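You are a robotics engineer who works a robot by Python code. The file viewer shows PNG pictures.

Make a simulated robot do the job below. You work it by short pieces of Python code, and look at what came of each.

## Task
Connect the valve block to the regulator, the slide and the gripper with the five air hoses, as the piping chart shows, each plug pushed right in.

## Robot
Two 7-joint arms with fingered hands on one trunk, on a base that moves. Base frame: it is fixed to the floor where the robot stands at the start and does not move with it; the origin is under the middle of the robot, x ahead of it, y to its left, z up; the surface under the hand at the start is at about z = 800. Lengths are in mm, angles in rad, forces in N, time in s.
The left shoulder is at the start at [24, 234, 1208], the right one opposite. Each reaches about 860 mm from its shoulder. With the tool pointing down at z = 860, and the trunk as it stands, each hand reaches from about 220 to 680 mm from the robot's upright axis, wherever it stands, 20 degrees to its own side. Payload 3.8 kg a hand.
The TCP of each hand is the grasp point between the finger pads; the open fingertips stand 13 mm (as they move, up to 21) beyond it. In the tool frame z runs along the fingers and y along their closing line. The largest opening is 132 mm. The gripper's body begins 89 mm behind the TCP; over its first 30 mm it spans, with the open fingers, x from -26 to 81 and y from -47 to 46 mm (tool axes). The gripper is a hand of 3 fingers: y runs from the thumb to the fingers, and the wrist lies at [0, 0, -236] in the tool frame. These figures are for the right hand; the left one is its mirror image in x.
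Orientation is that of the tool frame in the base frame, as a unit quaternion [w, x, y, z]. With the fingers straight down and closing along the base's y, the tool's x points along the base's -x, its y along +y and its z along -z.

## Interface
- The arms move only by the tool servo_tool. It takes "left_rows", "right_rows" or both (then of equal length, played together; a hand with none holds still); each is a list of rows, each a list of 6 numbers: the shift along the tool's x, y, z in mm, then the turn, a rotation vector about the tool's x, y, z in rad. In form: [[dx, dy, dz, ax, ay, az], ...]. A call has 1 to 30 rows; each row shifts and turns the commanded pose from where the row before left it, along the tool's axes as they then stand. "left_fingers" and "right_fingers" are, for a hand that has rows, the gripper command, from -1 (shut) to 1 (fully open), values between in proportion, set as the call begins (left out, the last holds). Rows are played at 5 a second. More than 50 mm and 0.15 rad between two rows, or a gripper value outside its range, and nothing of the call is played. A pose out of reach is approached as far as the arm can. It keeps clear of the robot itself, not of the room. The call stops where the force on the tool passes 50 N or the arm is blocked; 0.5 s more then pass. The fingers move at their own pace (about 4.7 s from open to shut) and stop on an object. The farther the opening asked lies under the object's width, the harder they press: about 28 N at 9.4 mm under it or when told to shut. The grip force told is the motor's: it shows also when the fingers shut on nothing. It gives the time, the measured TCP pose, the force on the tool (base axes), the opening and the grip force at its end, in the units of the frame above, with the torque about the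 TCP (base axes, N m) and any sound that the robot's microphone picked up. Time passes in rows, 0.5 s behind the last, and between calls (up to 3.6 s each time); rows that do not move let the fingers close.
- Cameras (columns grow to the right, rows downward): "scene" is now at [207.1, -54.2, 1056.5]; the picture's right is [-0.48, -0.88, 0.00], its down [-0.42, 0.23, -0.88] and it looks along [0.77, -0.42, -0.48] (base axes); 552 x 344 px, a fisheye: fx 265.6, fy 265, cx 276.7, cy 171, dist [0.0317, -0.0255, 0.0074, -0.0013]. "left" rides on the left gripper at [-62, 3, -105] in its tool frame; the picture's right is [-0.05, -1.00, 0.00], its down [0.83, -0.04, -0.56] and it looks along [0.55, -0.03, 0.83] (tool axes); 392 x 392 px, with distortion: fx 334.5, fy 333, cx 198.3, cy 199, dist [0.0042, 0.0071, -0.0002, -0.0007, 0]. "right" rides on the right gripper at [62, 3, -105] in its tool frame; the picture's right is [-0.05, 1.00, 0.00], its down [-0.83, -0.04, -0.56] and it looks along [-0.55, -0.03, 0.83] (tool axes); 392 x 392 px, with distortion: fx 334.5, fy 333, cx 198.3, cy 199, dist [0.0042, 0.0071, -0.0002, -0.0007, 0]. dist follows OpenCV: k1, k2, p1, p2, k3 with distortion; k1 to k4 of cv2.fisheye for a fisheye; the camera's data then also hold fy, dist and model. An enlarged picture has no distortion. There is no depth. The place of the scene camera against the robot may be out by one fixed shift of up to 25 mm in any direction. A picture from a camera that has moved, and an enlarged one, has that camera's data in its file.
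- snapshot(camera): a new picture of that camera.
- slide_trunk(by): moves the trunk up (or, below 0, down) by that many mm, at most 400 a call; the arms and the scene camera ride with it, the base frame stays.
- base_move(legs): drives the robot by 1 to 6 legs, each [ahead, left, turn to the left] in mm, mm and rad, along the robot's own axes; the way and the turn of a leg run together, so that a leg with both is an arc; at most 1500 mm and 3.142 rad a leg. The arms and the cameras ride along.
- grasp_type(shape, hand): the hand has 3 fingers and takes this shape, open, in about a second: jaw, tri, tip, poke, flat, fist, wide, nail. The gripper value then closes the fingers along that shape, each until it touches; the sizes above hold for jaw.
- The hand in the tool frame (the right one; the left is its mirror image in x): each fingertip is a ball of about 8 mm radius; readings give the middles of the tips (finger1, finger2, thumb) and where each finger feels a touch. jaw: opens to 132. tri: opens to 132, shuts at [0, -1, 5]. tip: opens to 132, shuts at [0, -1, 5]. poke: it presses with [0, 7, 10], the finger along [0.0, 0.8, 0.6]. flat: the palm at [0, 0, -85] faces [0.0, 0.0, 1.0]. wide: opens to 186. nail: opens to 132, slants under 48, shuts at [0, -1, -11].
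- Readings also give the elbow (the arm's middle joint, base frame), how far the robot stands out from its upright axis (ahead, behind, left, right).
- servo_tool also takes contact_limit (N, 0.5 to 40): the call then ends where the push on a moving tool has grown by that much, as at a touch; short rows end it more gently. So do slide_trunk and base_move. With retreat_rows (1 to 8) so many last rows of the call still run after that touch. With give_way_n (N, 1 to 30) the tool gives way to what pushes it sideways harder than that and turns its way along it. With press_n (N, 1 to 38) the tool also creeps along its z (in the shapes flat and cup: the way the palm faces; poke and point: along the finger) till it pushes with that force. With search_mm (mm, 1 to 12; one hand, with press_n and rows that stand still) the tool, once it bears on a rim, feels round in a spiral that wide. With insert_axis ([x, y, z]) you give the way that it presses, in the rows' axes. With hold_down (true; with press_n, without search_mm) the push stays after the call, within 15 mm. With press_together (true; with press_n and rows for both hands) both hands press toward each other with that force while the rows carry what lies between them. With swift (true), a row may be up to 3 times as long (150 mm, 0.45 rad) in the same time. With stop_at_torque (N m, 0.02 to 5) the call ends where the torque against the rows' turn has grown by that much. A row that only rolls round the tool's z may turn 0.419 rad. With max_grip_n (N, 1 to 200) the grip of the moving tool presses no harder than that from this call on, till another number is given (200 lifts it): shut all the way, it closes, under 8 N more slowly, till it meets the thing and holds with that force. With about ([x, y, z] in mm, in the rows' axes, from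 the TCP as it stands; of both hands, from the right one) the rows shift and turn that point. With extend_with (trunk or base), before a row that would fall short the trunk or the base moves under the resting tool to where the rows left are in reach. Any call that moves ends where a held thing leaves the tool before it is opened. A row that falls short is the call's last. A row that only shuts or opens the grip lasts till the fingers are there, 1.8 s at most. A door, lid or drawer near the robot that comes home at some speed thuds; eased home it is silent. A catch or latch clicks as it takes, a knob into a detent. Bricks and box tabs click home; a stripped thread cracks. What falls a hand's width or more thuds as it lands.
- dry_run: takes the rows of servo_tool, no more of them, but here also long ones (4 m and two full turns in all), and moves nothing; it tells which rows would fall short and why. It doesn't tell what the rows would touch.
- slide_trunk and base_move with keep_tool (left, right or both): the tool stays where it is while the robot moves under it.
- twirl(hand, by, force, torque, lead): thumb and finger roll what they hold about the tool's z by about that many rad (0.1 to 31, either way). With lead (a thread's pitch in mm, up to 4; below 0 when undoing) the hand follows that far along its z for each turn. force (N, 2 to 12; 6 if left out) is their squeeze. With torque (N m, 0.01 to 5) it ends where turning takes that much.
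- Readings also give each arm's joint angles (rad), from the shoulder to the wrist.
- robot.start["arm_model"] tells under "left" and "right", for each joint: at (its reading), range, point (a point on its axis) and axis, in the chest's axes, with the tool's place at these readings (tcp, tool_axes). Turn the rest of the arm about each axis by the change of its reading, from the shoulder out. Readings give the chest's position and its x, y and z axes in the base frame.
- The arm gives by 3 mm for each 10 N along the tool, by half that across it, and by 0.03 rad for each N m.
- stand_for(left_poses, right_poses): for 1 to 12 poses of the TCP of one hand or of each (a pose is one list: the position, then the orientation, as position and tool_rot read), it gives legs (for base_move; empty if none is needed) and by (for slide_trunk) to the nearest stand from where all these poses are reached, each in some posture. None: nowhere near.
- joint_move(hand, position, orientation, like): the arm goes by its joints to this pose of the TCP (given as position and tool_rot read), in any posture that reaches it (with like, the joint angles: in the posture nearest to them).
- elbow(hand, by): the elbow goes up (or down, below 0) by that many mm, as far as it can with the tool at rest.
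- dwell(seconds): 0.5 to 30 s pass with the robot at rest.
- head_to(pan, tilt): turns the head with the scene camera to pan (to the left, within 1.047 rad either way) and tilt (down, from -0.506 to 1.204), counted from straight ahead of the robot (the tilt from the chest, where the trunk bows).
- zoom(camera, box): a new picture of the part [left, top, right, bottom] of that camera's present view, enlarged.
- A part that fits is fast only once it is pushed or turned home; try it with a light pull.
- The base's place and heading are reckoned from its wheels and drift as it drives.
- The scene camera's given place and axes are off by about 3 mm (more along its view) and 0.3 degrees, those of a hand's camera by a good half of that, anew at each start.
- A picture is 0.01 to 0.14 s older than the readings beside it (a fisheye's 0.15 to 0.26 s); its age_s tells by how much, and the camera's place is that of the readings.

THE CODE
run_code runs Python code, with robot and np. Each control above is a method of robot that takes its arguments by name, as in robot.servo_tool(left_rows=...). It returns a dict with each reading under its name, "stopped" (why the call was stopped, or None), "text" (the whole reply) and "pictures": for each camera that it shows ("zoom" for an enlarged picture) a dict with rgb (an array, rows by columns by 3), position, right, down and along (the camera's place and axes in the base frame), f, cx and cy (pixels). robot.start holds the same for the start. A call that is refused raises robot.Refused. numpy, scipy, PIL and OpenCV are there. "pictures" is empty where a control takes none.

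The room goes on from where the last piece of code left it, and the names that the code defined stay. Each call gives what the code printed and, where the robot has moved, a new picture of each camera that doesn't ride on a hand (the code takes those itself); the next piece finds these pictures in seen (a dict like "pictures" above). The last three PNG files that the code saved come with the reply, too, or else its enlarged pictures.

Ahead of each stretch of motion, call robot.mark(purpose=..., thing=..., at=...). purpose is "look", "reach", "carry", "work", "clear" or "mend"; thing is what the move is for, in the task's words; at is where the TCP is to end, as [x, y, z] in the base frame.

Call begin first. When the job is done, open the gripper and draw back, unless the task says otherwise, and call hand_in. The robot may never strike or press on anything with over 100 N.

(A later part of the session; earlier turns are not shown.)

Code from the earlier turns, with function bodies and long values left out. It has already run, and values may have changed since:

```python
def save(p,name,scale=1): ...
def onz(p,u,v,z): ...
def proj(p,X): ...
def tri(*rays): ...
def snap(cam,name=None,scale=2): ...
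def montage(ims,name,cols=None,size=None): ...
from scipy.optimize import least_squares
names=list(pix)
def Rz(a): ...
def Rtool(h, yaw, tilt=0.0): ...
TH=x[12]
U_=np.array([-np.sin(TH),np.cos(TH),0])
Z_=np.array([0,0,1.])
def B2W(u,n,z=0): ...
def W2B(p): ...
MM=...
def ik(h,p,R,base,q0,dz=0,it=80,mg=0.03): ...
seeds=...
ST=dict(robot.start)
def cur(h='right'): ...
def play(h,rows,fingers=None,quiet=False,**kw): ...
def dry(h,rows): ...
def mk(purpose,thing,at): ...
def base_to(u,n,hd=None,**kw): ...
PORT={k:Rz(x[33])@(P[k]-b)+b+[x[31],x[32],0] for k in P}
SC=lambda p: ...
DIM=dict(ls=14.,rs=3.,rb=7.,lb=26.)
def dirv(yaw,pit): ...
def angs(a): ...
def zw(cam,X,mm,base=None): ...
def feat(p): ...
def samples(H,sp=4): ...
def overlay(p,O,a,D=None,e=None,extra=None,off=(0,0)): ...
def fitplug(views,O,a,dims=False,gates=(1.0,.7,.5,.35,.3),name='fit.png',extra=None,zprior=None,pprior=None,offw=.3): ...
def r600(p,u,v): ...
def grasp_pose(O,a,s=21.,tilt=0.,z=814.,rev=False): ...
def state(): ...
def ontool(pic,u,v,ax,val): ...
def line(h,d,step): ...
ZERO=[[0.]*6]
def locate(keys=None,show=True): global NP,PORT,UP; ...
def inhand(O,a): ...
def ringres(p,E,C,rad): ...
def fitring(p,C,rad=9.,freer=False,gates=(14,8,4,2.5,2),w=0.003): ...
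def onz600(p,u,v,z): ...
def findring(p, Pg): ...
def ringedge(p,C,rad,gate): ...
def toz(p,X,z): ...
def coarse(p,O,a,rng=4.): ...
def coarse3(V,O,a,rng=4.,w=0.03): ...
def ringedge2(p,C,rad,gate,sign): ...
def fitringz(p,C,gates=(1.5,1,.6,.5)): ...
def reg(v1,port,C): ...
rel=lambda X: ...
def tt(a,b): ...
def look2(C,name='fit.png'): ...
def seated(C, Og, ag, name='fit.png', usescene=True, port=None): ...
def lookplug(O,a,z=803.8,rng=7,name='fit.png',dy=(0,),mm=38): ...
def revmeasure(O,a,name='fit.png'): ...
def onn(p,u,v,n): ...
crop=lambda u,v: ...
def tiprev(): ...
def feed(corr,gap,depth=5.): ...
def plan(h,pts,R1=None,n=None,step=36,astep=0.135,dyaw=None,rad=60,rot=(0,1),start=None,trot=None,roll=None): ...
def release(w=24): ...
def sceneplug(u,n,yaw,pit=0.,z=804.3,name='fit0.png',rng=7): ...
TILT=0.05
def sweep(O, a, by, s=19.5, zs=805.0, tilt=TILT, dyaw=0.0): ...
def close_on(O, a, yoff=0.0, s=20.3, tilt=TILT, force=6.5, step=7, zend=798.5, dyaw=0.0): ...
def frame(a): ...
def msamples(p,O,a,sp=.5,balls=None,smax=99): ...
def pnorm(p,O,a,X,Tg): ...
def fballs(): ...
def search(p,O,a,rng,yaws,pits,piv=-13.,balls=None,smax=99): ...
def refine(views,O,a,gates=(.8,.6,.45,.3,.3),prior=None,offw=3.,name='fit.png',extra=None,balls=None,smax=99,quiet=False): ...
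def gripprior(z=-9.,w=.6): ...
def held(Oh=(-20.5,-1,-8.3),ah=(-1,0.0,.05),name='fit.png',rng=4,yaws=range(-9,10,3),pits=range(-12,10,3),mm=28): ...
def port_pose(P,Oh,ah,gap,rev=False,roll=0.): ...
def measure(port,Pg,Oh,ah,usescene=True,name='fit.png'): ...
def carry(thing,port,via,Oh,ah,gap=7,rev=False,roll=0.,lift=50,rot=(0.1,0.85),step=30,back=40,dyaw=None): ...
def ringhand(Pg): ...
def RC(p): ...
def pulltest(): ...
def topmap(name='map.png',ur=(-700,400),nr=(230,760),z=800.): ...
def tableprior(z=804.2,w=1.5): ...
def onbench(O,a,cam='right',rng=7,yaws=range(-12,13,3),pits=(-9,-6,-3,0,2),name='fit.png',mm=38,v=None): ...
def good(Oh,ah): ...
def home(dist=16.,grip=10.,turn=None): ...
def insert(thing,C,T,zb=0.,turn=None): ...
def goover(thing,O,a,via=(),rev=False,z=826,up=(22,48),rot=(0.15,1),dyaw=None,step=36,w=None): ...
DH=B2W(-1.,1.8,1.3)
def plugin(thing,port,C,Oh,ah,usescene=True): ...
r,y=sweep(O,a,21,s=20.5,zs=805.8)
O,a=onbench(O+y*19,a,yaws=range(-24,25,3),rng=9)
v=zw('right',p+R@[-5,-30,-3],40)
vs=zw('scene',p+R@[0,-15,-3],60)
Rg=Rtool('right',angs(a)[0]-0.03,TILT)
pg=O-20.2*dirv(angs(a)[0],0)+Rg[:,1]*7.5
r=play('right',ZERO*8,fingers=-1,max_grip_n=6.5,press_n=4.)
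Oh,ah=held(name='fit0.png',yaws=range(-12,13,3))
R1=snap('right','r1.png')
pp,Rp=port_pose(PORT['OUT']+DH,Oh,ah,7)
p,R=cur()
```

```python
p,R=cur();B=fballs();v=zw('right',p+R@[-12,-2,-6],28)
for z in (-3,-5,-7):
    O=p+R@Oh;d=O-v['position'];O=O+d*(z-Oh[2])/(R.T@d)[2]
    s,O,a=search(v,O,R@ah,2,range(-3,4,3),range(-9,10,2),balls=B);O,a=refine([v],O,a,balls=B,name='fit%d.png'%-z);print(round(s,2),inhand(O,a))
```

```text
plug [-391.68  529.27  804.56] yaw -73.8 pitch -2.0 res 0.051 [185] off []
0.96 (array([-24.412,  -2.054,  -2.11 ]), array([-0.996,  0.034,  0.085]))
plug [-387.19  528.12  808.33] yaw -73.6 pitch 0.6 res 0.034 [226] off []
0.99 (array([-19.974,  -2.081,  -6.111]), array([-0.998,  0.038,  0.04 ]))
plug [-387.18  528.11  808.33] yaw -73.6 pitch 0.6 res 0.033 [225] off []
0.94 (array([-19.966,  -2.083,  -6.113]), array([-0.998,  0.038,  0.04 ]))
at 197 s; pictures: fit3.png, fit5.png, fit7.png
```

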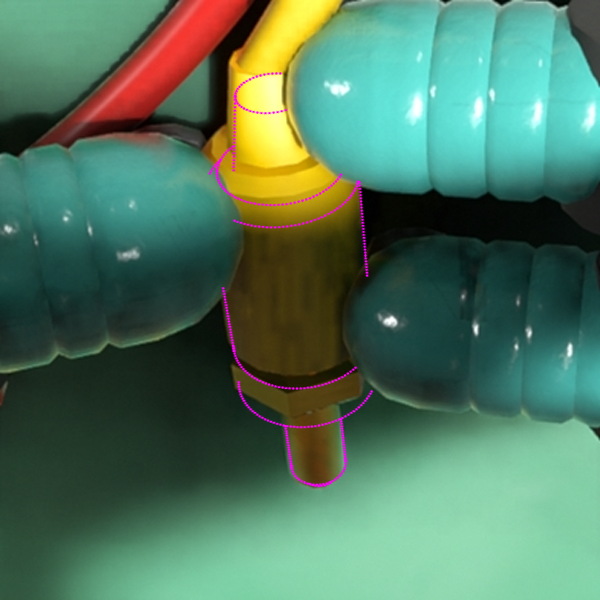

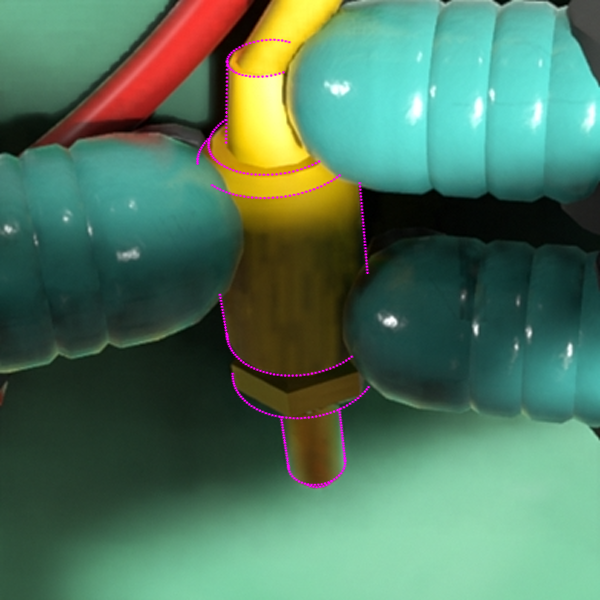

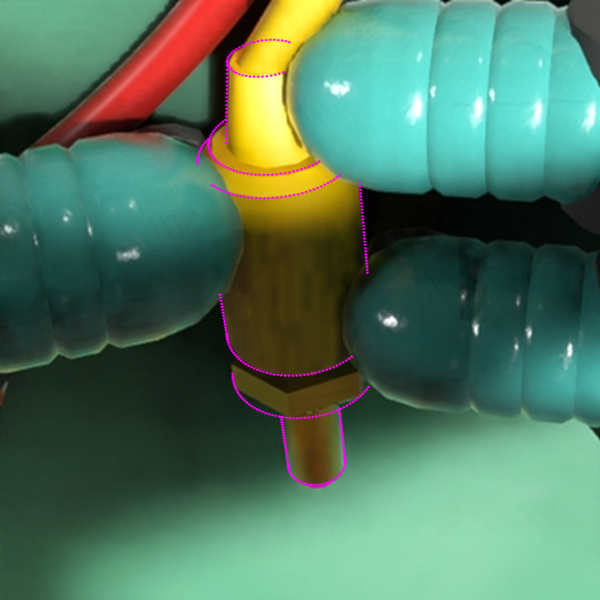

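```python
Oh,ah=inhand(O,a)
def measure(port,Pg,Oh,ah,usescene=True,name='fit.png'):
    C,vr=ringhand(Pg);B=fballs();p,R=cur();O=p+R@Oh;a=R@ah
    v=zw('right',O-7*a,28);s,O2,a=search(v,O,a,4,range(-6,7,3),range(-12,10,2),balls=B)
    pr=gripprior(Oh[2]-14*ah[2],.3);d=O2-v['position'];O=O2+d*least_squares(lambda t:pr(O2+d*t[0],a),[0.]).x[0]
    O,a=refine([v,vr],O,a,prior=pr,balls=B,name=name,extra=C)
    rel=lambda O,a:np.array([(O+a*DIM['ls']-C)@e for e in (UP,NP,Z_)]).round(2)
    print('score %.2f'%s,'hand only: tip-port',rel(O,a),'inhand',inhand(O,a))
    if usescene:
        vs=reg(zw('scene',O,30),port,C);s,Os,_=search(vs,O,a,3,[0],[0],balls=B)
        O3,e=tri((v['position'],(O-v['position'])/np.linalg.norm(O-v['position'])),(vs['position'],(Os-vs['position'])/np.linalg.norm(Os-vs['position'])))
        O3,a3=refine([v,vs,vr],O3,a,balls=B,name=name,extra=C)
        print('score %.2f'%s,np.round(e,2),'stereo: tip-port',rel(O3,a3),'inhand',inhand(O3,a3))
        if s>.6 and np.linalg.norm(O3-O)<3.5: O,a=O3,a3
    return C,O,a,rel(O,a)
r=carry('yellow hose','OUT',[],Oh,ah,lift=62,back=45,step=18,gap=8,rot=(0.15,0.85))
if r: C,O,a,T=measure('OUT',PORT['OUT']+DH,Oh,ah,usescene=False)
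```

```text
18 rows: every row is in reach
right fingertips at the last pose, as now bent (base frame): [[514.0, -447.0, 849.0], [538.0, -453.0, 850.0], [517.0, -472.0, 850.0]]
t 200.2 stop None | tcp [-254.7  648.   838.2] yaw -2.5 F [ 0.6  0.7 -1.3] w 3.9 g 4.4 q [-1.1, 2.253, 0.279, 1.501, -0.778, 0.621, 1.826]
   > left_mean force: [0.45, -0.28, -0.31]
   > right_mean force: [-0.22, -0.15, -0.44]
   > right_touch: [[5.2, 3.9, -9.0], [-13.4, 5.0, -6.6], [1.4, -8.0, -7.6]]
   > right joints allow a turn about the tool's z of: [1.745, -4.887]
   > stops so far: 1
[[12.7, 6.4, -10.1], [-11.9, 10.0, -9.9], [0.0, -14.5, -11.6]]
ring hand [-257.63  686.89  844.73] [  9.39 105.     4.25  98.     0.02]
plug [-257.07  667.41  845.21] yaw -1.0 pitch 2.4 res 0.044 [200, 113] off [ 0.02 -0.01]
score 0.96 hand only: tip-port [ 0.3  -4.6   1.12] inhand (array([-19.837,  -1.514,  -6.09 ]), array([-1.   ,  0.026,  0.004]))
at 200 s; pictures: scene, fit.png
```

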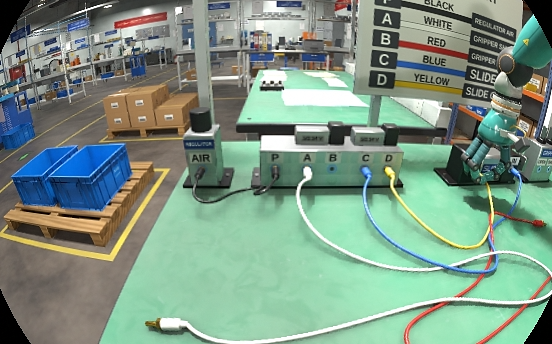

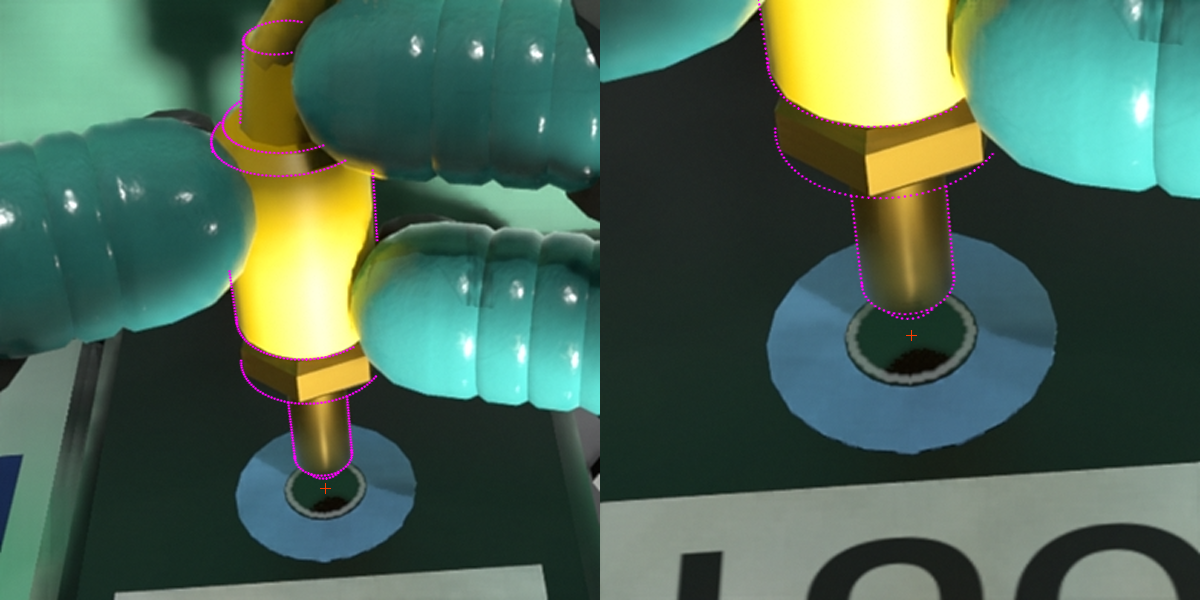

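```python
def ringhand(Pg):
    v=zw('right',Pg-NP*5,19);c=fitringz(v,toz(v,findring(v,Pg),845.3))
    C=v['position']+(c[0]-v['position'])*((13.87/(c[1]+c[3]))**.5 if min(c[2],c[4])>70 else 1)
    print('ring hand',W2B(C).round(2),np.round(c[1:],2));return C,v
Oh,ah=inhand(O,a)
d=dry('right',line('right',NP*28,4))
if 'every row' in d['text']:
    ok,C=plugin('yellow hose','OUT',C,Oh,ah,usescene=False);print(ok)
    topmap()
```

```text
7 rows: every row is in reach
right fingertips at the last pose, as now bent (base frame): [[541.0, -456.0, 848.0], [564.0, -462.0, 849.0], [544.0, -480.0, 849.0]]
ring hand [-257.6   686.59  844.99] [  9.49 105.     4.29  97.     0.02]
plug [-257.12  667.97  844.65] yaw -1.2 pitch 2.8 res 0.048 [211, 111] off [ 0.04 -0.02]
score 0.99 hand only: tip-port [ 0.18 -3.75  0.4 ] inhand (array([-20.371,  -1.541,  -5.509]), array([-1.   ,  0.024, -0.002]))
turn [-1.3 -3.3  1.3]
t 200.7 stop None | tcp [-256.1  648.8  839.6] yaw -0.9 F [ 0.4  0.7 -0.2] w 3.8 g 4.5 q [-1.133, 2.258, 0.314, 1.464, -0.75, 0.667, 1.772]
   > right_touch: [[5.0, 4.5, -8.6], [-12.3, 3.6, -6.8], [1.7, -8.1, -8.2]]
   > right joints allow a turn about the tool's z of: [1.745, -4.712]
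   > stops so far: 1
ring hand [-258.21  686.76  845.14] [  9.53 106.     4.29  97.     0.02]
plug [-258.24  669.27  844.92] yaw 0.1 pitch 1.7 res 0.047 [211, 116] off [ 0.01 -0.01]
score 0.99 hand only: tip-port [-0.02 -2.59  0.23] inhand (array([-20.632,  -1.818,  -4.874]), array([-1.   ,  0.016, -0.008]))
t 202.1 stop None | tcp [-256.9  654.8  838.7] yaw -0.9 F [ 0.8 -1.6  0.5] w 3.8 g 4.9 q [-1.152, 2.293, 0.297, 1.428, -0.67, 0.661, 1.712]
   > right_touch: [[6.1, 4.0, -9.5], [-13.0, 4.4, -6.5], [1.0, -8.0, -7.5]]
   > right joints allow a turn about the tool's z of: [1.745, -4.712]
   > stops so far: 1
t 204.1 stop None | tcp [-256.7  665.5  838.9] yaw -0.1 F [  1.  -11.3   0.5] w 2.8 g 10.0 q [-1.152, 2.36, 0.223, 1.398, -0.52, 0.613, 1.604]
   > right_touch: [[6.2, 4.2, -9.0], [-14.7, 5.9, -3.2], [1.2, -8.0, -6.6]]
   > right joints allow a turn about the tool's z of: [1.745, -4.538]
   > heard: snap
   > stops so far: 1
advance 16.7 of 17.6
t 205.5 stop None | tcp [-256.4  665.   839.3] yaw -0.1 F [0.1 3.2 0. ] w 2.3 g 9.8 q [-1.124, 2.354, 0.199, 1.424, -0.534, 0.59, 1.616]
   > left_mean force: [-0.08, 0.24, -0.21]
   > right_mean force: [3.44, -1.25, -0.3]
   > right_touch: [[4.8, 3.7, -8.9], [-14.4, 3.2, -5.1], [-0.2, -7.5, -5.4]]
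   > right joints allow a turn about the tool's z of: [1.745, -4.712]
   > stops so far: 1
pull 3.7 N, gave 0.5 mm
True
at 206 s; pictures: scene, fit0.png, fit.png, map.png
```

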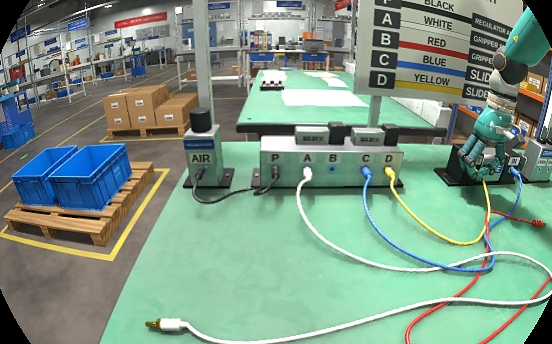

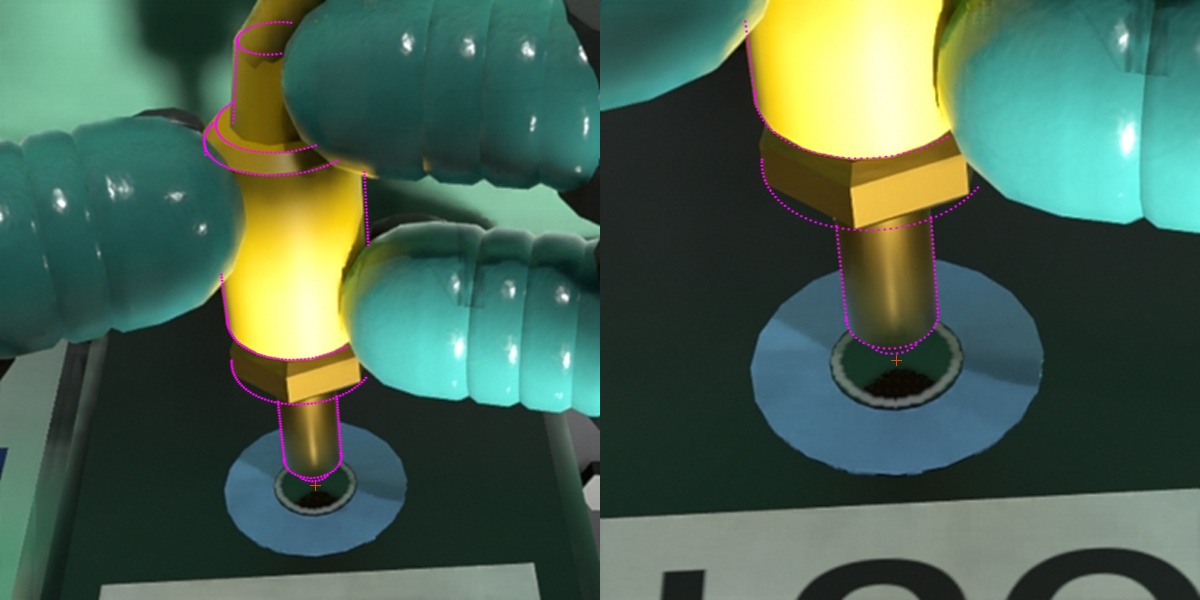

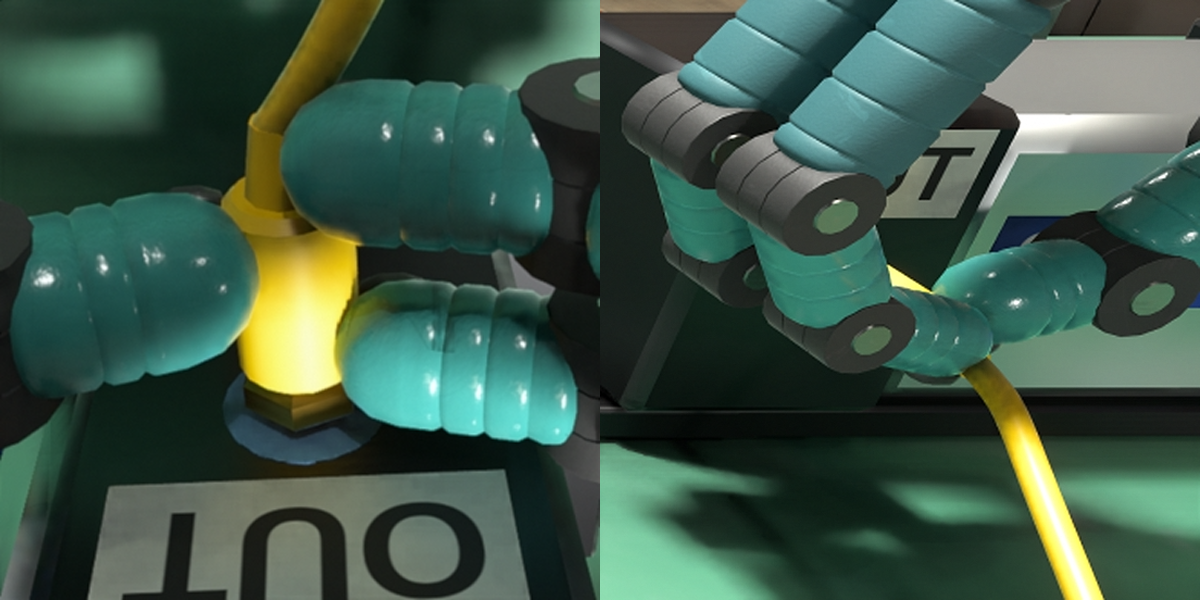

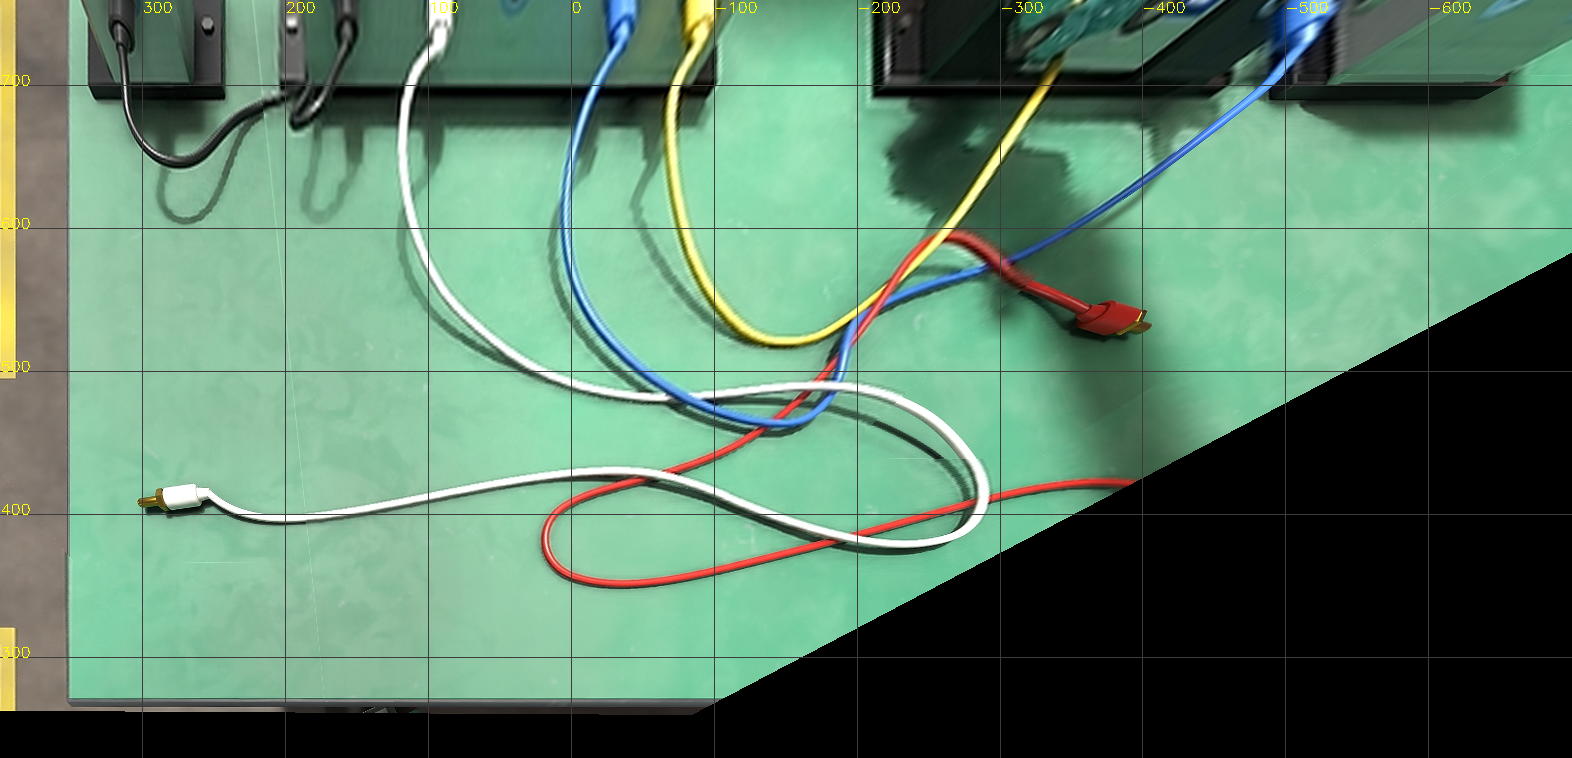

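```python
ZR=zw('scene',B2W(-355,535,807),50)
O,a=onbench(B2W(-375,527,804.5),dirv(TH+np.radians(-115),0),v=ZR,rng=10,yaws=range(-18,19,3),pits=(-16,-13,-10,-7,-4,0),name='fit0.png')
Z2=zw('scene',B2W(-280,570,815),130);save(Z2,'z0.png',2)
```

```text
plug [-378.81  529.34  804.19] yaw -102.1 pitch -3.5 res 0.055 [368] off []
score 1.01 inhand (array([ 137.349, -122.631,   27.065]), array([ 0.211, -0.976,  0.048]))
at 206 s; pictures: fit0.png, z0.png
```

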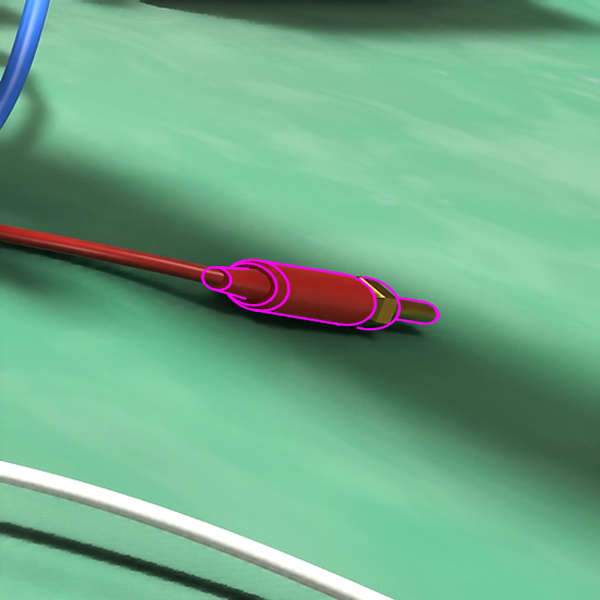

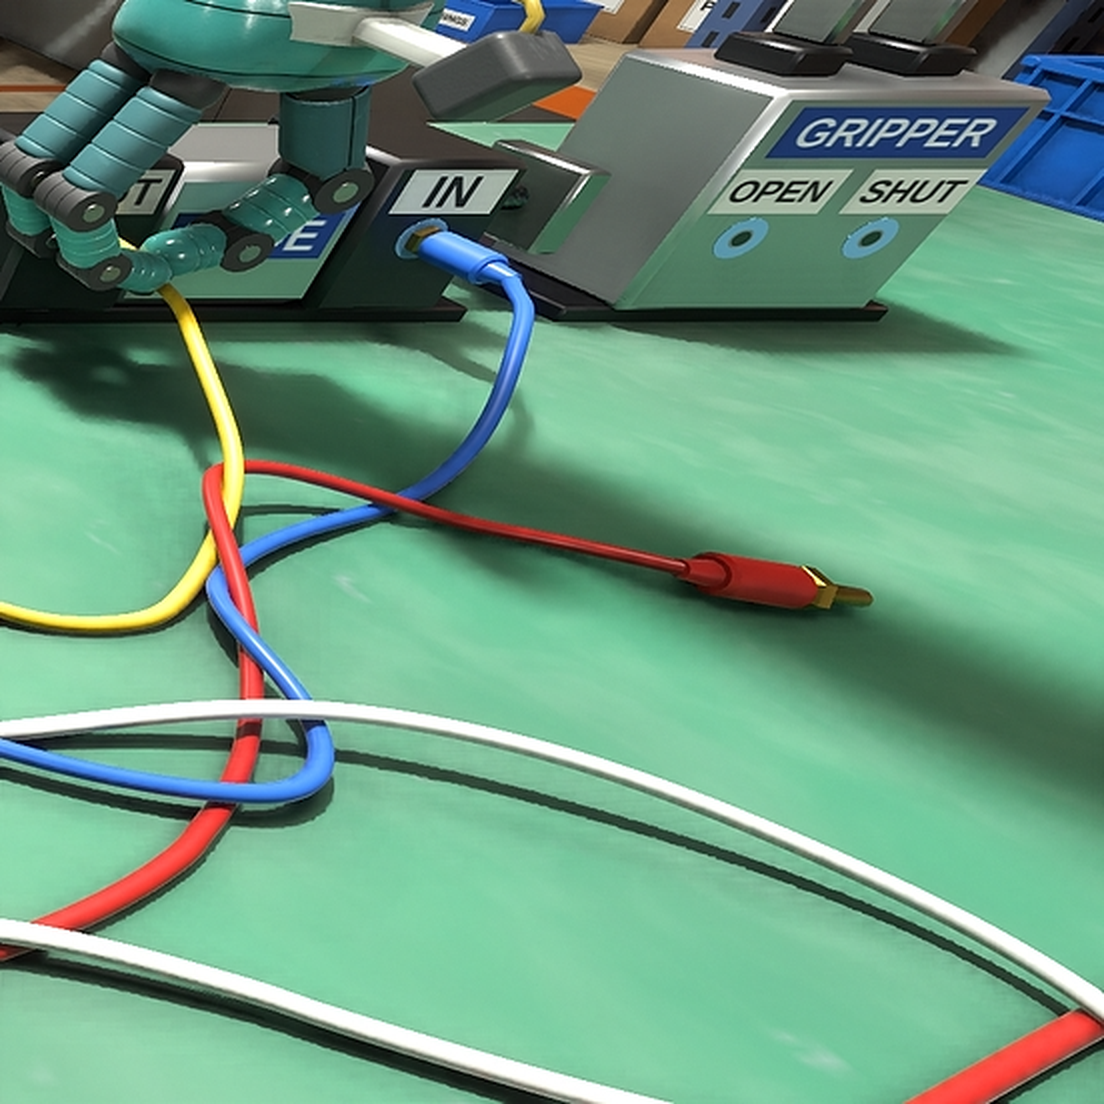

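```python
O=O+B2W(3,0)
mk('clear','yellow hose',cur()[0]-NP*20+Z_*45)
if release(24) and goover('red hose',O,a,up=(30,45),rot=(0.22,1),z=828):
    O,a=onbench(O,a);R1=snap('right','r1.png')
    p,R=cur()
    for k in ('OPEN','SHUT'):
        d=dry('right',plan('right',[p+Z_*20,PORT[k]+U_*135-NP*70-Z_*8,PORT[k]+U_*135-NP*12-Z_*8],Rtool('right',TH,0.04),rot=(.1,.7)))
```

```text
t 206.4 stop None | tcp [-256.6  663.3  837.6] yaw -0.2 F [-0.6  0.2  0.3] w 21.5 g 0.1 q [-1.131, 2.356, 0.204, 1.421, -0.531, 0.593, 1.613]
   > right joints allow a turn about the tool's z of: [1.745, -4.712]
   > stops so far: 1
19 rows: every row is in reach
right fingertips at the last pose, as now bent (base frame): [[408.0, -517.0, 839.0], [395.0, -537.0, 841.0], [367.0, -505.0, 841.0]]
t 210.4 stop None | tcp [-357.9  536.6  828.6] yaw -101.8 F [0.5 0.6 0.4] w 23.0 g 0.0 q [-0.855, 2.377, -0.457, 1.724, 0.047, 0.368, 2.716]
   > right joints allow a turn about the tool's z of: [0.698, -6.283]
   > stops so far: 1
plug [-375.53  529.12  804.25] yaw -101.5 pitch -2.3 res 0.047 [353] off []
score 1.02 inhand (array([-17.636,  -3.759,  25.233]), array([-0.996,  0.006,  0.088]))
25 rows: right hand would fall short: row 18, 19, 20, 21, 22, 23 (row 18: joint 1 at its end (1 is at the shoulder); short by 6.0 mm and 0.017 rad; another posture of the arm reaches the last pose; with extend_with the robot looks for a place from which the rows are in reach)
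right fingertips at the last pose, as now bent (base frame): [[495.0, -577.0, 848.0], [517.0, -585.0, 849.0], [492.0, -619.0, 850.0]]
25 rows: every row is in reach
right fingertips at the last pose, as now bent (base frame): [[476.0, -628.0, 848.0], [499.0, -636.0, 849.0], [474.0, -671.0, 850.0]]
at 210 s; pictures: scene, fit.png, r1.png
```

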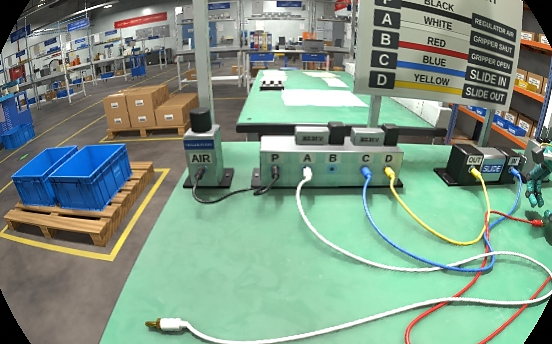

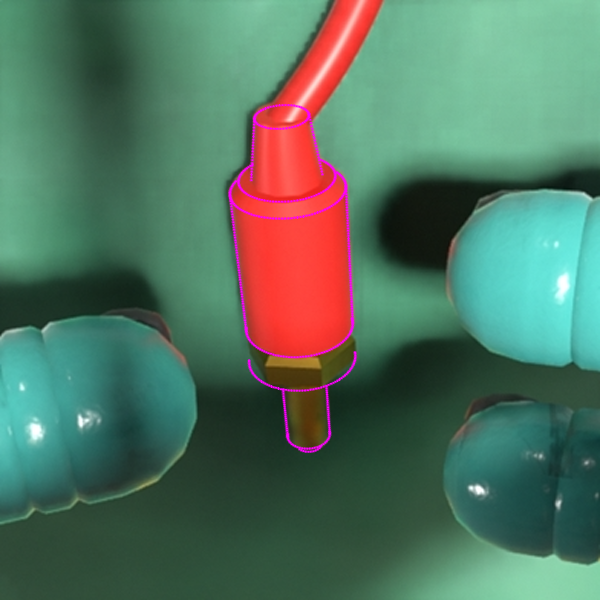

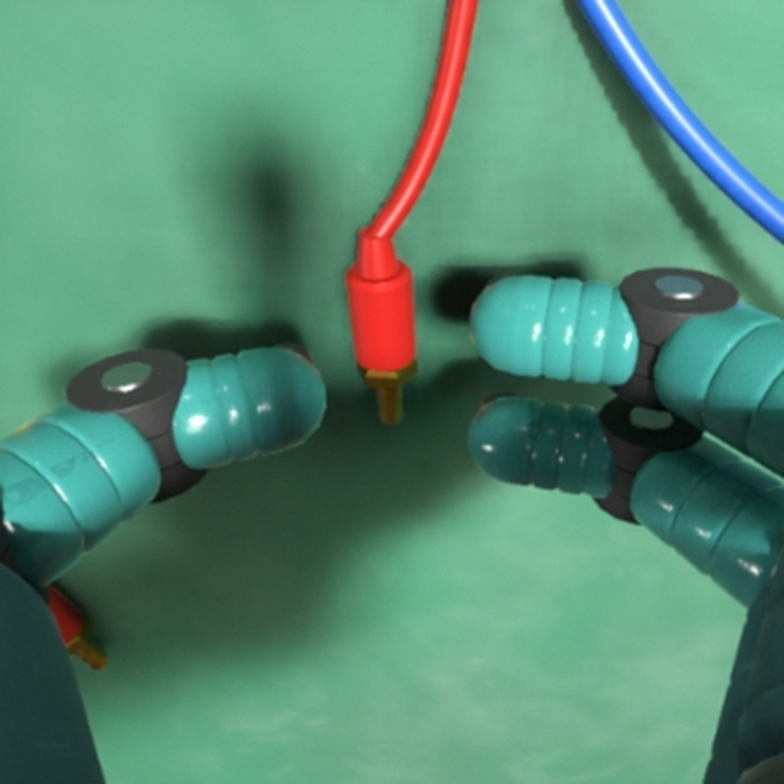

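```python
print(ST['robot x, y, heading'],W2B(np.r_[ST['robot x, y, heading'][:2],0]))
def allik(p,R,base,n=60):
    rs=np.random.RandomState(0);lo,hi=MM['right']['rg'].T;out=[]
    for i in range(n):
        q,e,el=ik('right',p,R,base,lo+rs.rand(7)*(hi-lo))
        if e<1: out.append(np.r_[q,W2B(el)])
    out=np.array(out);return out[np.lexsort((out[:,0],out[:,6]>0,out[:,5]>0))] if len(out) else out
bR=B2W(-10,95);bR=[bR[0],bR[1],0.149]
np.set_printoptions(precision=2)
print('R2');print(allik(B2W(-424,402,800),Rtool('right',TH-np.radians(88),.05),bR))
print('W2');print(allik(B2W(263,410,800),Rtool('right',TH+np.radians(97),.05),bR,20))
p,R=cur()
for sh in (B2W(127,-15),B2W(112,-20),B2W(105,-25)):
  for k in ('OPEN',):
    d=dry('right',plan('right',[p+Z_*20,PORT[k]+sh-NP*80-Z_*8,PORT[k]+sh-NP*10-Z_*8],Rtool('right',TH,0.06),rot=(.1,.7)))
  b=B2W(117,80)-sh;print(ik('right',PORT['SHUT']-NP*10-Z_*8,Rtool('right',TH,0.04),[b[0],b[1],.149],seeds[3]))
```

```text
[114.3, 83.7, 0.149] [117.224  79.553   0.   ]
R2
[[  -1.04    2.54   -0.51    2.26   -0.98   -0.37   -2.75 -337.96  473.62 1316.57]
 [  -0.94    2.45   -0.54    2.27   -0.82   -0.28   -2.96 -363.09  457.86 1325.68]
 [  -0.94    2.45   -0.54    2.27   -0.82   -0.28   -2.97 -363.83  457.4  1325.81]
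 [   0.81    0.04    1.94    2.31   -0.72   -1.98   -1.67 -134.45  401.13  925.53]
 [   0.81    0.04    1.94    2.31   -0.72   -1.98   -1.67 -134.42  401.26  925.63]
 [   0.82    0.05    1.94    2.31   -0.72   -1.97   -1.68 -134.17  402.05  926.25]
 [  -0.99    1.03    0.52    2.26    1.08   -1.28    0.56 -542.97  153.75 1140.49]
 [  -0.97    1.01    0.53    2.26    1.08   -1.3     0.55 -541.42  150.45 1134.08]
 [  -0.89    0.89    0.56    2.27    1.04   -1.43    0.47 -529.67  133.62 1097.57]
 [  -0.86    0.85    0.57    2.27    1.02   -1.47    0.45 -524.62  128.94 1085.21]
 [  -0.82    2.36   -0.59    2.27   -0.53   -0.21    2.97 -388.03  440.02 1331.59]
 [  -0.82    2.36   -0.59    2.27   -0.53   -0.21    2.97 -388.08  439.96 1331.64]
 [  -0.73    0.66    0.64    2.28    0.94   -1.67    0.32 -493.1   113.93 1026.47]
 [  -0.55    0.44    0.76    2.29    0.79   -1.91    0.11 -438.04  114.19  957.98]
 [  -0.51    0.4     0.78    2.29    0.75   -1.95    0.07 -425.49  117.02  945.74]
 [  -0.51    0.39    0.79    2.29    0.74   -1.96    0.06 -422.59  117.66  943.1 ]
 [  -0.49    0.38    0.8     2.29    0.73   -1.98    0.04 -417.82  118.97  938.8 ]
 [  -0.1     2.15   -1.13    2.31    0.76   -0.27    1.49 -455.1   377.87 1331.04]
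 [   0.05    2.14   -1.25    2.31    0.83   -0.29    1.4  -461.36  370.49 1329.38]
 [   0.57    2.13   -1.73    2.31    0.95   -0.39    1.18 -479.91  345.16 1321.78]
 [   1.34    2.24   -2.38    2.29    1.06   -0.58    0.91 -507.01  291.58 1297.43]
 [   1.57    2.33   -2.53    2.28    1.09   -0.7     0.8  -517.24  260.7  1278.03]
 [   2.29    1.53    2.54    2.24   -0.41   -0.24    2.72 -404.17  447.69 1331.5 ]
 [   2.29    1.53    2.54    2.24   -0.41   -0.24    2.72 -404.26  447.61 1331.5 ]
 [   2.46    1.61    2.43    2.23    0.02   -0.22    2.25 -425.75  424.52 1333.9 ]
 [  -0.96    0.98    0.53    2.27   -2.07    1.33   -2.61 -539.22  146.11 1126.13]
 [  -0.91    0.92    0.55    2.27   -2.09    1.4    -2.65 -533.06  137.3  1106.8 ]
 [  -0.78    2.34   -0.61    2.28    2.74    0.2    -0.32 -395.17  434.38 1332.88]
 [  -0.76    0.71    0.62    2.28   -2.18    1.63   -2.79 -501.54  116.19 1040.12]
 [  -0.75    2.32   -0.63    2.28    2.83    0.19   -0.42 -399.41  430.97 1333.44]
 [  -0.75    2.32   -0.63    2.28    2.83    0.19   -0.42 -399.75  430.74 1333.43]
 [  -0.73    0.66    0.64    2.28   -2.21    1.68   -2.83 -491.18  113.35 1023.61]
 [  -0.67    0.58    0.68    2.28   -2.25    1.77   -2.9  -474.1   111.28  999.55]
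 [  -0.64    0.54    0.7     2.28   -2.28    1.81   -2.93 -464.6   111.15  987.55]
 [  -0.1     2.15   -1.12    2.31   -2.38    0.27   -1.65 -454.82  378.17 1331.14]
 [   0.05    2.14   -1.26    2.31   -2.3     0.3    -1.75 -461.64  370.11 1329.34]
 [   0.71    2.14   -1.85    2.31   -2.16    0.41   -2.01 -484.21  338.12 1319.4 ]
 [   1.22    2.2    -2.28    2.29   -2.1     0.54   -2.18 -501.92  303.75 1304.09]
 [   1.27    2.22   -2.32    2.29   -2.09    0.55   -2.2  -503.84  299.28 1301.78]
 [   2.29    1.52    2.54    2.24    2.73    0.25   -0.41 -403.94  447.89 1331.53]
 [   2.29    1.53    2.54    2.24    2.73    0.24   -0.42 -404.08  447.76 1331.52]
 [   2.29    1.53    2.54    2.24    2.73    0.24   -0.42 -404.12  447.72 1331.52]
 [   0.82    0.05    1.94    2.31    2.42    1.97    1.47 -134.1   401.92  926.18]
 [   0.82    0.05    1.95    2.31    2.42    1.97    1.46 -133.3   404.39  928.13]
 [   0.91    0.09    2.02    2.31    2.36    1.9     1.38 -127.97  425.7   946.21]
 [   1.08    0.19    2.17    2.3     2.25    1.73    1.23 -124.27  470.16  993.01]
 [   1.12    0.22    2.2     2.3     2.23    1.69    1.2  -125.01  478.5  1003.52]
 [   1.25    0.34    2.31    2.29    2.16    1.53    1.08 -133.75  509.84 1050.58]
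 [   1.3     0.39    2.35    2.29    2.14    1.47    1.04 -139.33  519.65 1068.93]
 [   1.55    0.68    2.51    2.28    2.06    1.11    0.82 -191.12  551.26 1171.28]
 [   1.59    0.74    2.53    2.28    2.05    1.04    0.79 -203.33  552.45 1187.92]
 [   1.59    0.74    2.54    2.28    2.05    1.04    0.79 -203.89  552.47 1188.7 ]]
W2
[[   0.74   -0.37   -0.31    1.34   -0.06   -1.94   -2.13   -6.76  291.36  944.49]
 [   0.74   -0.37   -0.31    1.34   -0.06   -1.94   -2.13   -6.8   291.42  944.47]
 [   0.74   -0.37   -0.31    1.34   -0.06   -1.94   -2.13   -6.78  291.39  944.48]
 [   0.82   -0.19   -0.52    1.35    0.26   -1.92   -1.9   -26.12  342.51  948.28]
 [   0.84   -0.17   -0.55    1.35   -2.83    1.91    1.27  -28.6   350.09  950.21]
 [   0.84   -0.17   -0.56    1.35   -2.83    1.91    1.27  -28.81  350.71  950.37]
 [   2.21   -0.13   -2.54    1.35   -0.16    0.49    1.16   82.26  361.79 1277.83]]
25 rows: every row is in reach
right fingertips at the last pose, as now bent (base frame): [[479.0, -580.0, 848.0], [502.0, -588.0, 849.0], [477.0, -622.0, 850.0]]
(array([ 0.05,  1.39,  0.04,  0.82, -1.67,  1.38,  1.32]), np.float64(0.03907345579307074), array([ 202.46, -588.22, 1121.52]))
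25 rows: every row is in reach
right fingertips at the last pose, as now bent (base frame): [[470.0, -592.0, 848.0], [493.0, -600.0, 849.0], [467.0, -635.0, 850.0]]
(array([ 0.06,  1.38,  0.07,  0.76, -1.69,  1.39,  1.26]), np.float64(0.21927489835266067), array([ 213.24, -575.14, 1119.52]))
25 rows: every row is in reach
right fingertips at the last pose, as now bent (base frame): [[463.0, -597.0, 848.0], [485.0, -605.0, 849.0], [460.0, -640.0, 850.0]]
(array([ 0.04,  1.38,  0.09,  0.75, -1.69,  1.39,  1.24]), np.float64(0.018500931378952975), array([ 217.59, -570.72, 1118.82]))
at 210 s; pictures: scene
```

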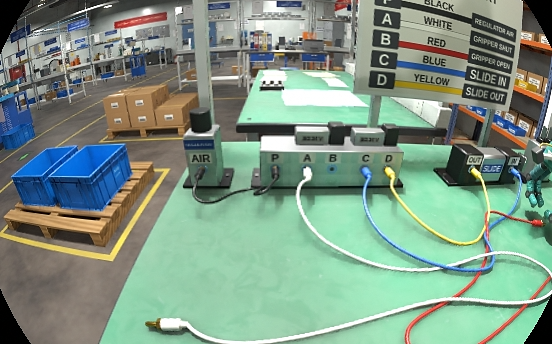

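```python
np.set_printoptions(precision=3)
def locate2():
    global PORT,NP,UP
    S=snap('scene');ob={}
    for k in names:
        u,v=proj(SC(S),PORT[k])[0]
        if not 5<u<547: continue
        q=zw('scene',PORT[k],25,S);c=fitringz(q,toz(q,findring(q,PORT[k]),PORT[k][2]))
        if c and c[2]>45 and c[5]<.1: ob[k]=(q,proj(q,c[0])[0])
    c=np.mean([PORT[k] for k in ob],0);mv=lambda x,P:Rz(x[2])@(P-c)+c+[x[0],x[1],0]
    f=lambda x:np.r_[np.concatenate([proj(ob[k][0],mv(x,PORT[k]))[0]-ob[k][1] for k in ob]),x[2]*30]
    s=least_squares(f,np.zeros(3),x_scale='jac',loss='soft_l1');print(list(ob),s.x,'med',np.median(abs(s.fun)).round(2))
    if len(ob)>=3 and np.median(abs(s.fun))<1.5:
        PORT={k:mv(s.x,PORT[k]) for k in PORT};UP=PORT['AIR']-PORT['SHUT'];UP/=np.linalg.norm(UP);NP=np.cross(UP,Z_)
locate2()
r=close_on(O,a,s=20.8)
Oh,ah=held(name='fit0.png')
if r and good(Oh,ah):
    p,R=cur();mk('carry','red hose',PORT['OPEN']-NP*43-Z_*8)
    r=play('right',plan('right',[p+Z_*35,p+Z_*42-UP*10+NP*15],Rz(0.5)@R,step=14,rot=(.3,1)))
    r=base_to(5,100);print(ST['robot x, y, heading'])
    if not r['stopped']:
        locate2()
        pp,Rp=port_pose(PORT['OPEN']+DH,Oh,ah,9)
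        rows=plan('right',[pp-NP*40,pp],Rp,rot=(0,.8),step=18)+ZERO*2
        if 'every row' in dry('right',rows)['text']:
            r=play('right',rows)
            if not r['stopped']: C,O,a,T=measure('OPEN',PORT['OPEN']+DH,Oh,ah,usescene=False)
```

```text
['AIR', 'P', 'A', 'B', 'C', 'OUT', 'IN'] [-0.039  0.003  0.   ] med 0.09
t 212.1 stop None | tcp [-354.5  534.1  798.5] yaw -101.6 F [ 0.5 -0.2  0. ] w 23.0 g 0.0 q [-1.037, 2.349, -0.29, 1.688, 0.04, 0.316, 2.728]
   > right joints allow a turn about the tool's z of: [0.873, -6.283]
   > stops so far: 1
t 215.7 stop None | tcp [-354.4  533.   797.8] yaw -101.7 F [-0.2  0.7  2.6] w 7.7 g 5.7 q [-1.047, 2.347, -0.279, 1.684, 0.04, 0.312, 2.728]
   > left_mean force: [0.04, 0.01, -0.26]
   > right_mean force: [0.24, -0.14, 2.93]
   > right_touch: [[8.9, 7.2, -5.5], [-12.0, 6.6, -9.9], [0.5, -8.2, -10.7]]
   > right joints allow a turn about the tool's z of: [0.698, -6.283]
   > stops so far: 1
[[12.3, 8.4, -10.3], [-12.5, 13.3, -11.1], [0.3, -14.1, -12.1]]
plug [-374.44  529.46  807.21] yaw -96.8 pitch 0.5 res 0.030 [238] off []
score 0.95 inhand [-20.797   0.619  -8.354] [-0.996  0.085  0.042]
t 217.8 stop None | tcp [-364.5  549.6  835.9] yaw -73.0 F [ 0.7  0.5 -1.1] w 7.5 g 7.0 q [-0.749, 2.313, -0.49, 1.7, -0.154, 0.389, 2.36]
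   > right_touch: [[5.4, 6.5, -10.6], [-12.3, 6.6, -10.4], [0.8, -6.6, -11.2]]
   > right joints allow a turn about the tool's z of: [1.222, -5.934]
   > stops so far: 1
t 219.7 stop None | tcp [-476.7  567.2  838.3] yaw -73.1 F [-0.3 -0.5 -0.5] w 7.2 g 6.3 q [-0.744, 2.314, -0.494, 1.702, -0.152, 0.389, 2.36]
   > right_touch: [[5.4, 5.7, -10.6], [-11.8, 6.6, -10.7], [1.7, -7.4, -11.2]]
   > stops so far: 1
[92.5, -24.3, 0.148]
['AIR', 'P', 'A', 'B', 'OUT', 'IN', 'OPEN'] [-0.722 -0.742 -0.   ] med 0.58
16 rows: every row is in reach
right fingertips at the last pose, as now bent (base frame): [[418.0, -704.0, 847.0], [442.0, -709.0, 848.0], [420.0, -729.0, 850.0]]
t 223.0 stop None | tcp [-530.7  641.9  835.4] yaw -4.9 F [ 1.  -0.9 -1.3] w 7.2 g 6.4 q [-0.33, 1.735, -0.251, 1.225, -1.105, 0.967, 1.578]
   > left_mean force: [0.34, -0.19, 0.04]
   > right_mean force: [0.08, 0.75, -0.57]
   > right_touch: [[4.8, 5.6, -8.8], [-12.4, 6.9, -10.0], [1.0, -7.1, -10.3]]
   > right joints allow a turn about the tool's z of: [1.396, -4.538]
   > stops so far: 1
ring hand [-532.36  684.46  844.76] [  9.38 109.     4.33 120.     0.02]
plug [-531.95  663.15  842.61] yaw -1.3 pitch -3.4 res 0.047 [234, 88] off [0.02 0.01]
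score 0.91 hand only: tip-port [ 0.09 -6.44 -3.05] inhand (array([-21.527,   0.621,  -6.347]), array([-0.993,  0.063,  0.1  ]))
at 223 s; pictures: scene, fit0.png, fit.png
```

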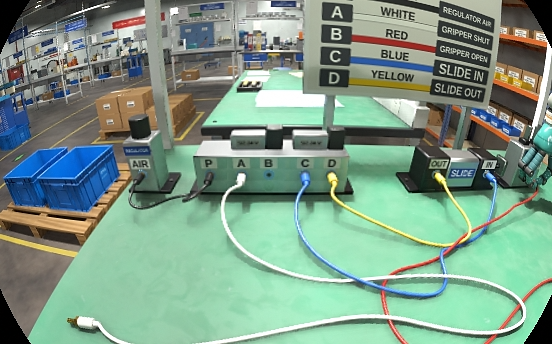

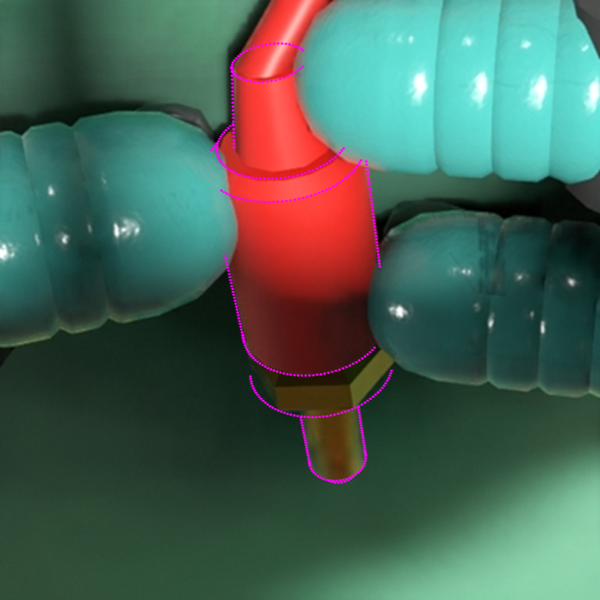

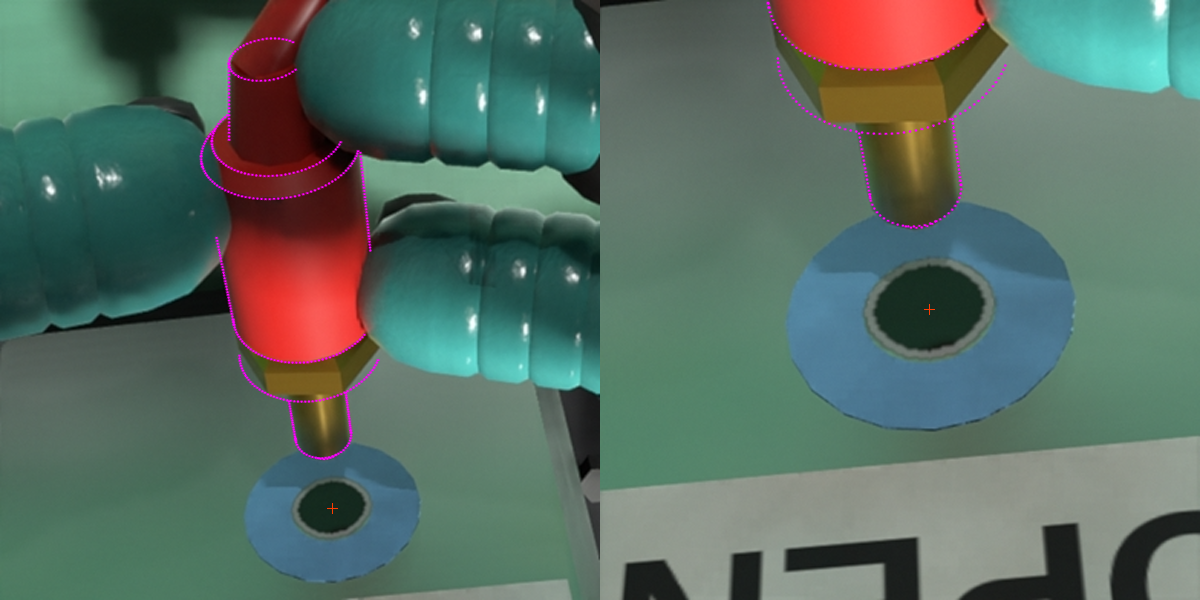

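```python
Oh,ah=inhand(O,a)
ok,C=plugin('red hose','OPEN',C,Oh,ah,usescene=False);print(ok)
topmap()
```

```text
ring hand [-532.43  684.33  844.68] [  9.36 109.     4.32 120.     0.02]
plug [-532.03  663.57  842.37] yaw -1.4 pitch -2.7 res 0.052 [239, 100] off [0.03 0.02]
score 0.98 hand only: tip-port [ 0.03 -5.87 -3.  ] inhand (array([-21.948,   0.573,  -6.089]), array([-0.994,  0.059,  0.087]))
turn [ 0.2 -0.   3.4]
t 227.8 stop None | tcp [-533.7  644.9  838.5] yaw -2.2 F [-0.   0.2 -0.1] w 7.2 g 6.1 q [-0.438, 1.768, -0.199, 1.251, -1.038, 0.878, 1.506]
   > right_touch: [[5.4, 6.2, -9.8], [-11.8, 6.6, -10.4], [0.8, -7.5, -11.0]]
   > right joints allow a turn about the tool's z of: [1.571, -4.538]
   > stops so far: 1
ring hand [-533.49  684.57  844.89] [  9.41 105.     4.34  89.     0.02]
plug [-533.81  665.96  846.65] yaw 1.1 pitch 0.4 res 0.031 [234, 109] off [ 0.01 -0.01]
score 0.96 hand only: tip-port [-0.04 -3.72  1.85] inhand (array([-21.692,   0.749,  -6.246]), array([-0.995,  0.057,  0.082]))
t 229.3 stop None | tcp [-534.   651.8  838.4] yaw -2.2 F [0.1 0.1 0.5] w 7.2 g 6.2 q [-0.34, 1.73, -0.236, 1.216, -1.098, 0.927, 1.518]
   > right_touch: [[4.6, 6.0, -10.6], [-12.2, 6.8, -10.0], [1.5, -7.3, -11.0]]
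   > right joints allow a turn about the tool's z of: [1.571, -4.538]
   > stops so far: 1
t 231.4 stop None | tcp [-532.2  666.2  834.6] yaw -0.0 F [  1.7 -10.7  -0.4] w 6.8 g 9.5 q [-0.188, 1.667, -0.284, 1.143, -1.183, 1.011, 1.48]
   > right_touch: [[6.3, 6.1, -10.3], [-12.2, 6.2, -9.1], [0.3, -6.5, -10.6]]
   > right joints allow a turn about the tool's z of: [1.571, -4.538]
   > heard: snap
   > stops so far: 1
advance 21.3 of 18.7
t 232.6 stop None | tcp [-532.   663.9  837.8] yaw -0.1 F [ 1.4  5.8 -2. ] w 5.7 g 10.3 q [-0.244, 1.691, -0.264, 1.171, -1.148, 0.976, 1.48]
   > left_mean force: [-0.03, -0.07, -0.08]
   > right_mean force: [5.15, -1.26, -2.44]
   > right_touch: [[5.3, 6.6, -8.4], [-10.8, 5.4, -9.3], [0.0, -6.4, -11.5]]
   > right joints allow a turn about the tool's z of: [1.571, -4.538]
   > stops so far: 1
pull 5.3 N, gave 2.3 mm
True
at 233 s; pictures: scene, fit0.png, fit.png, map.png
```

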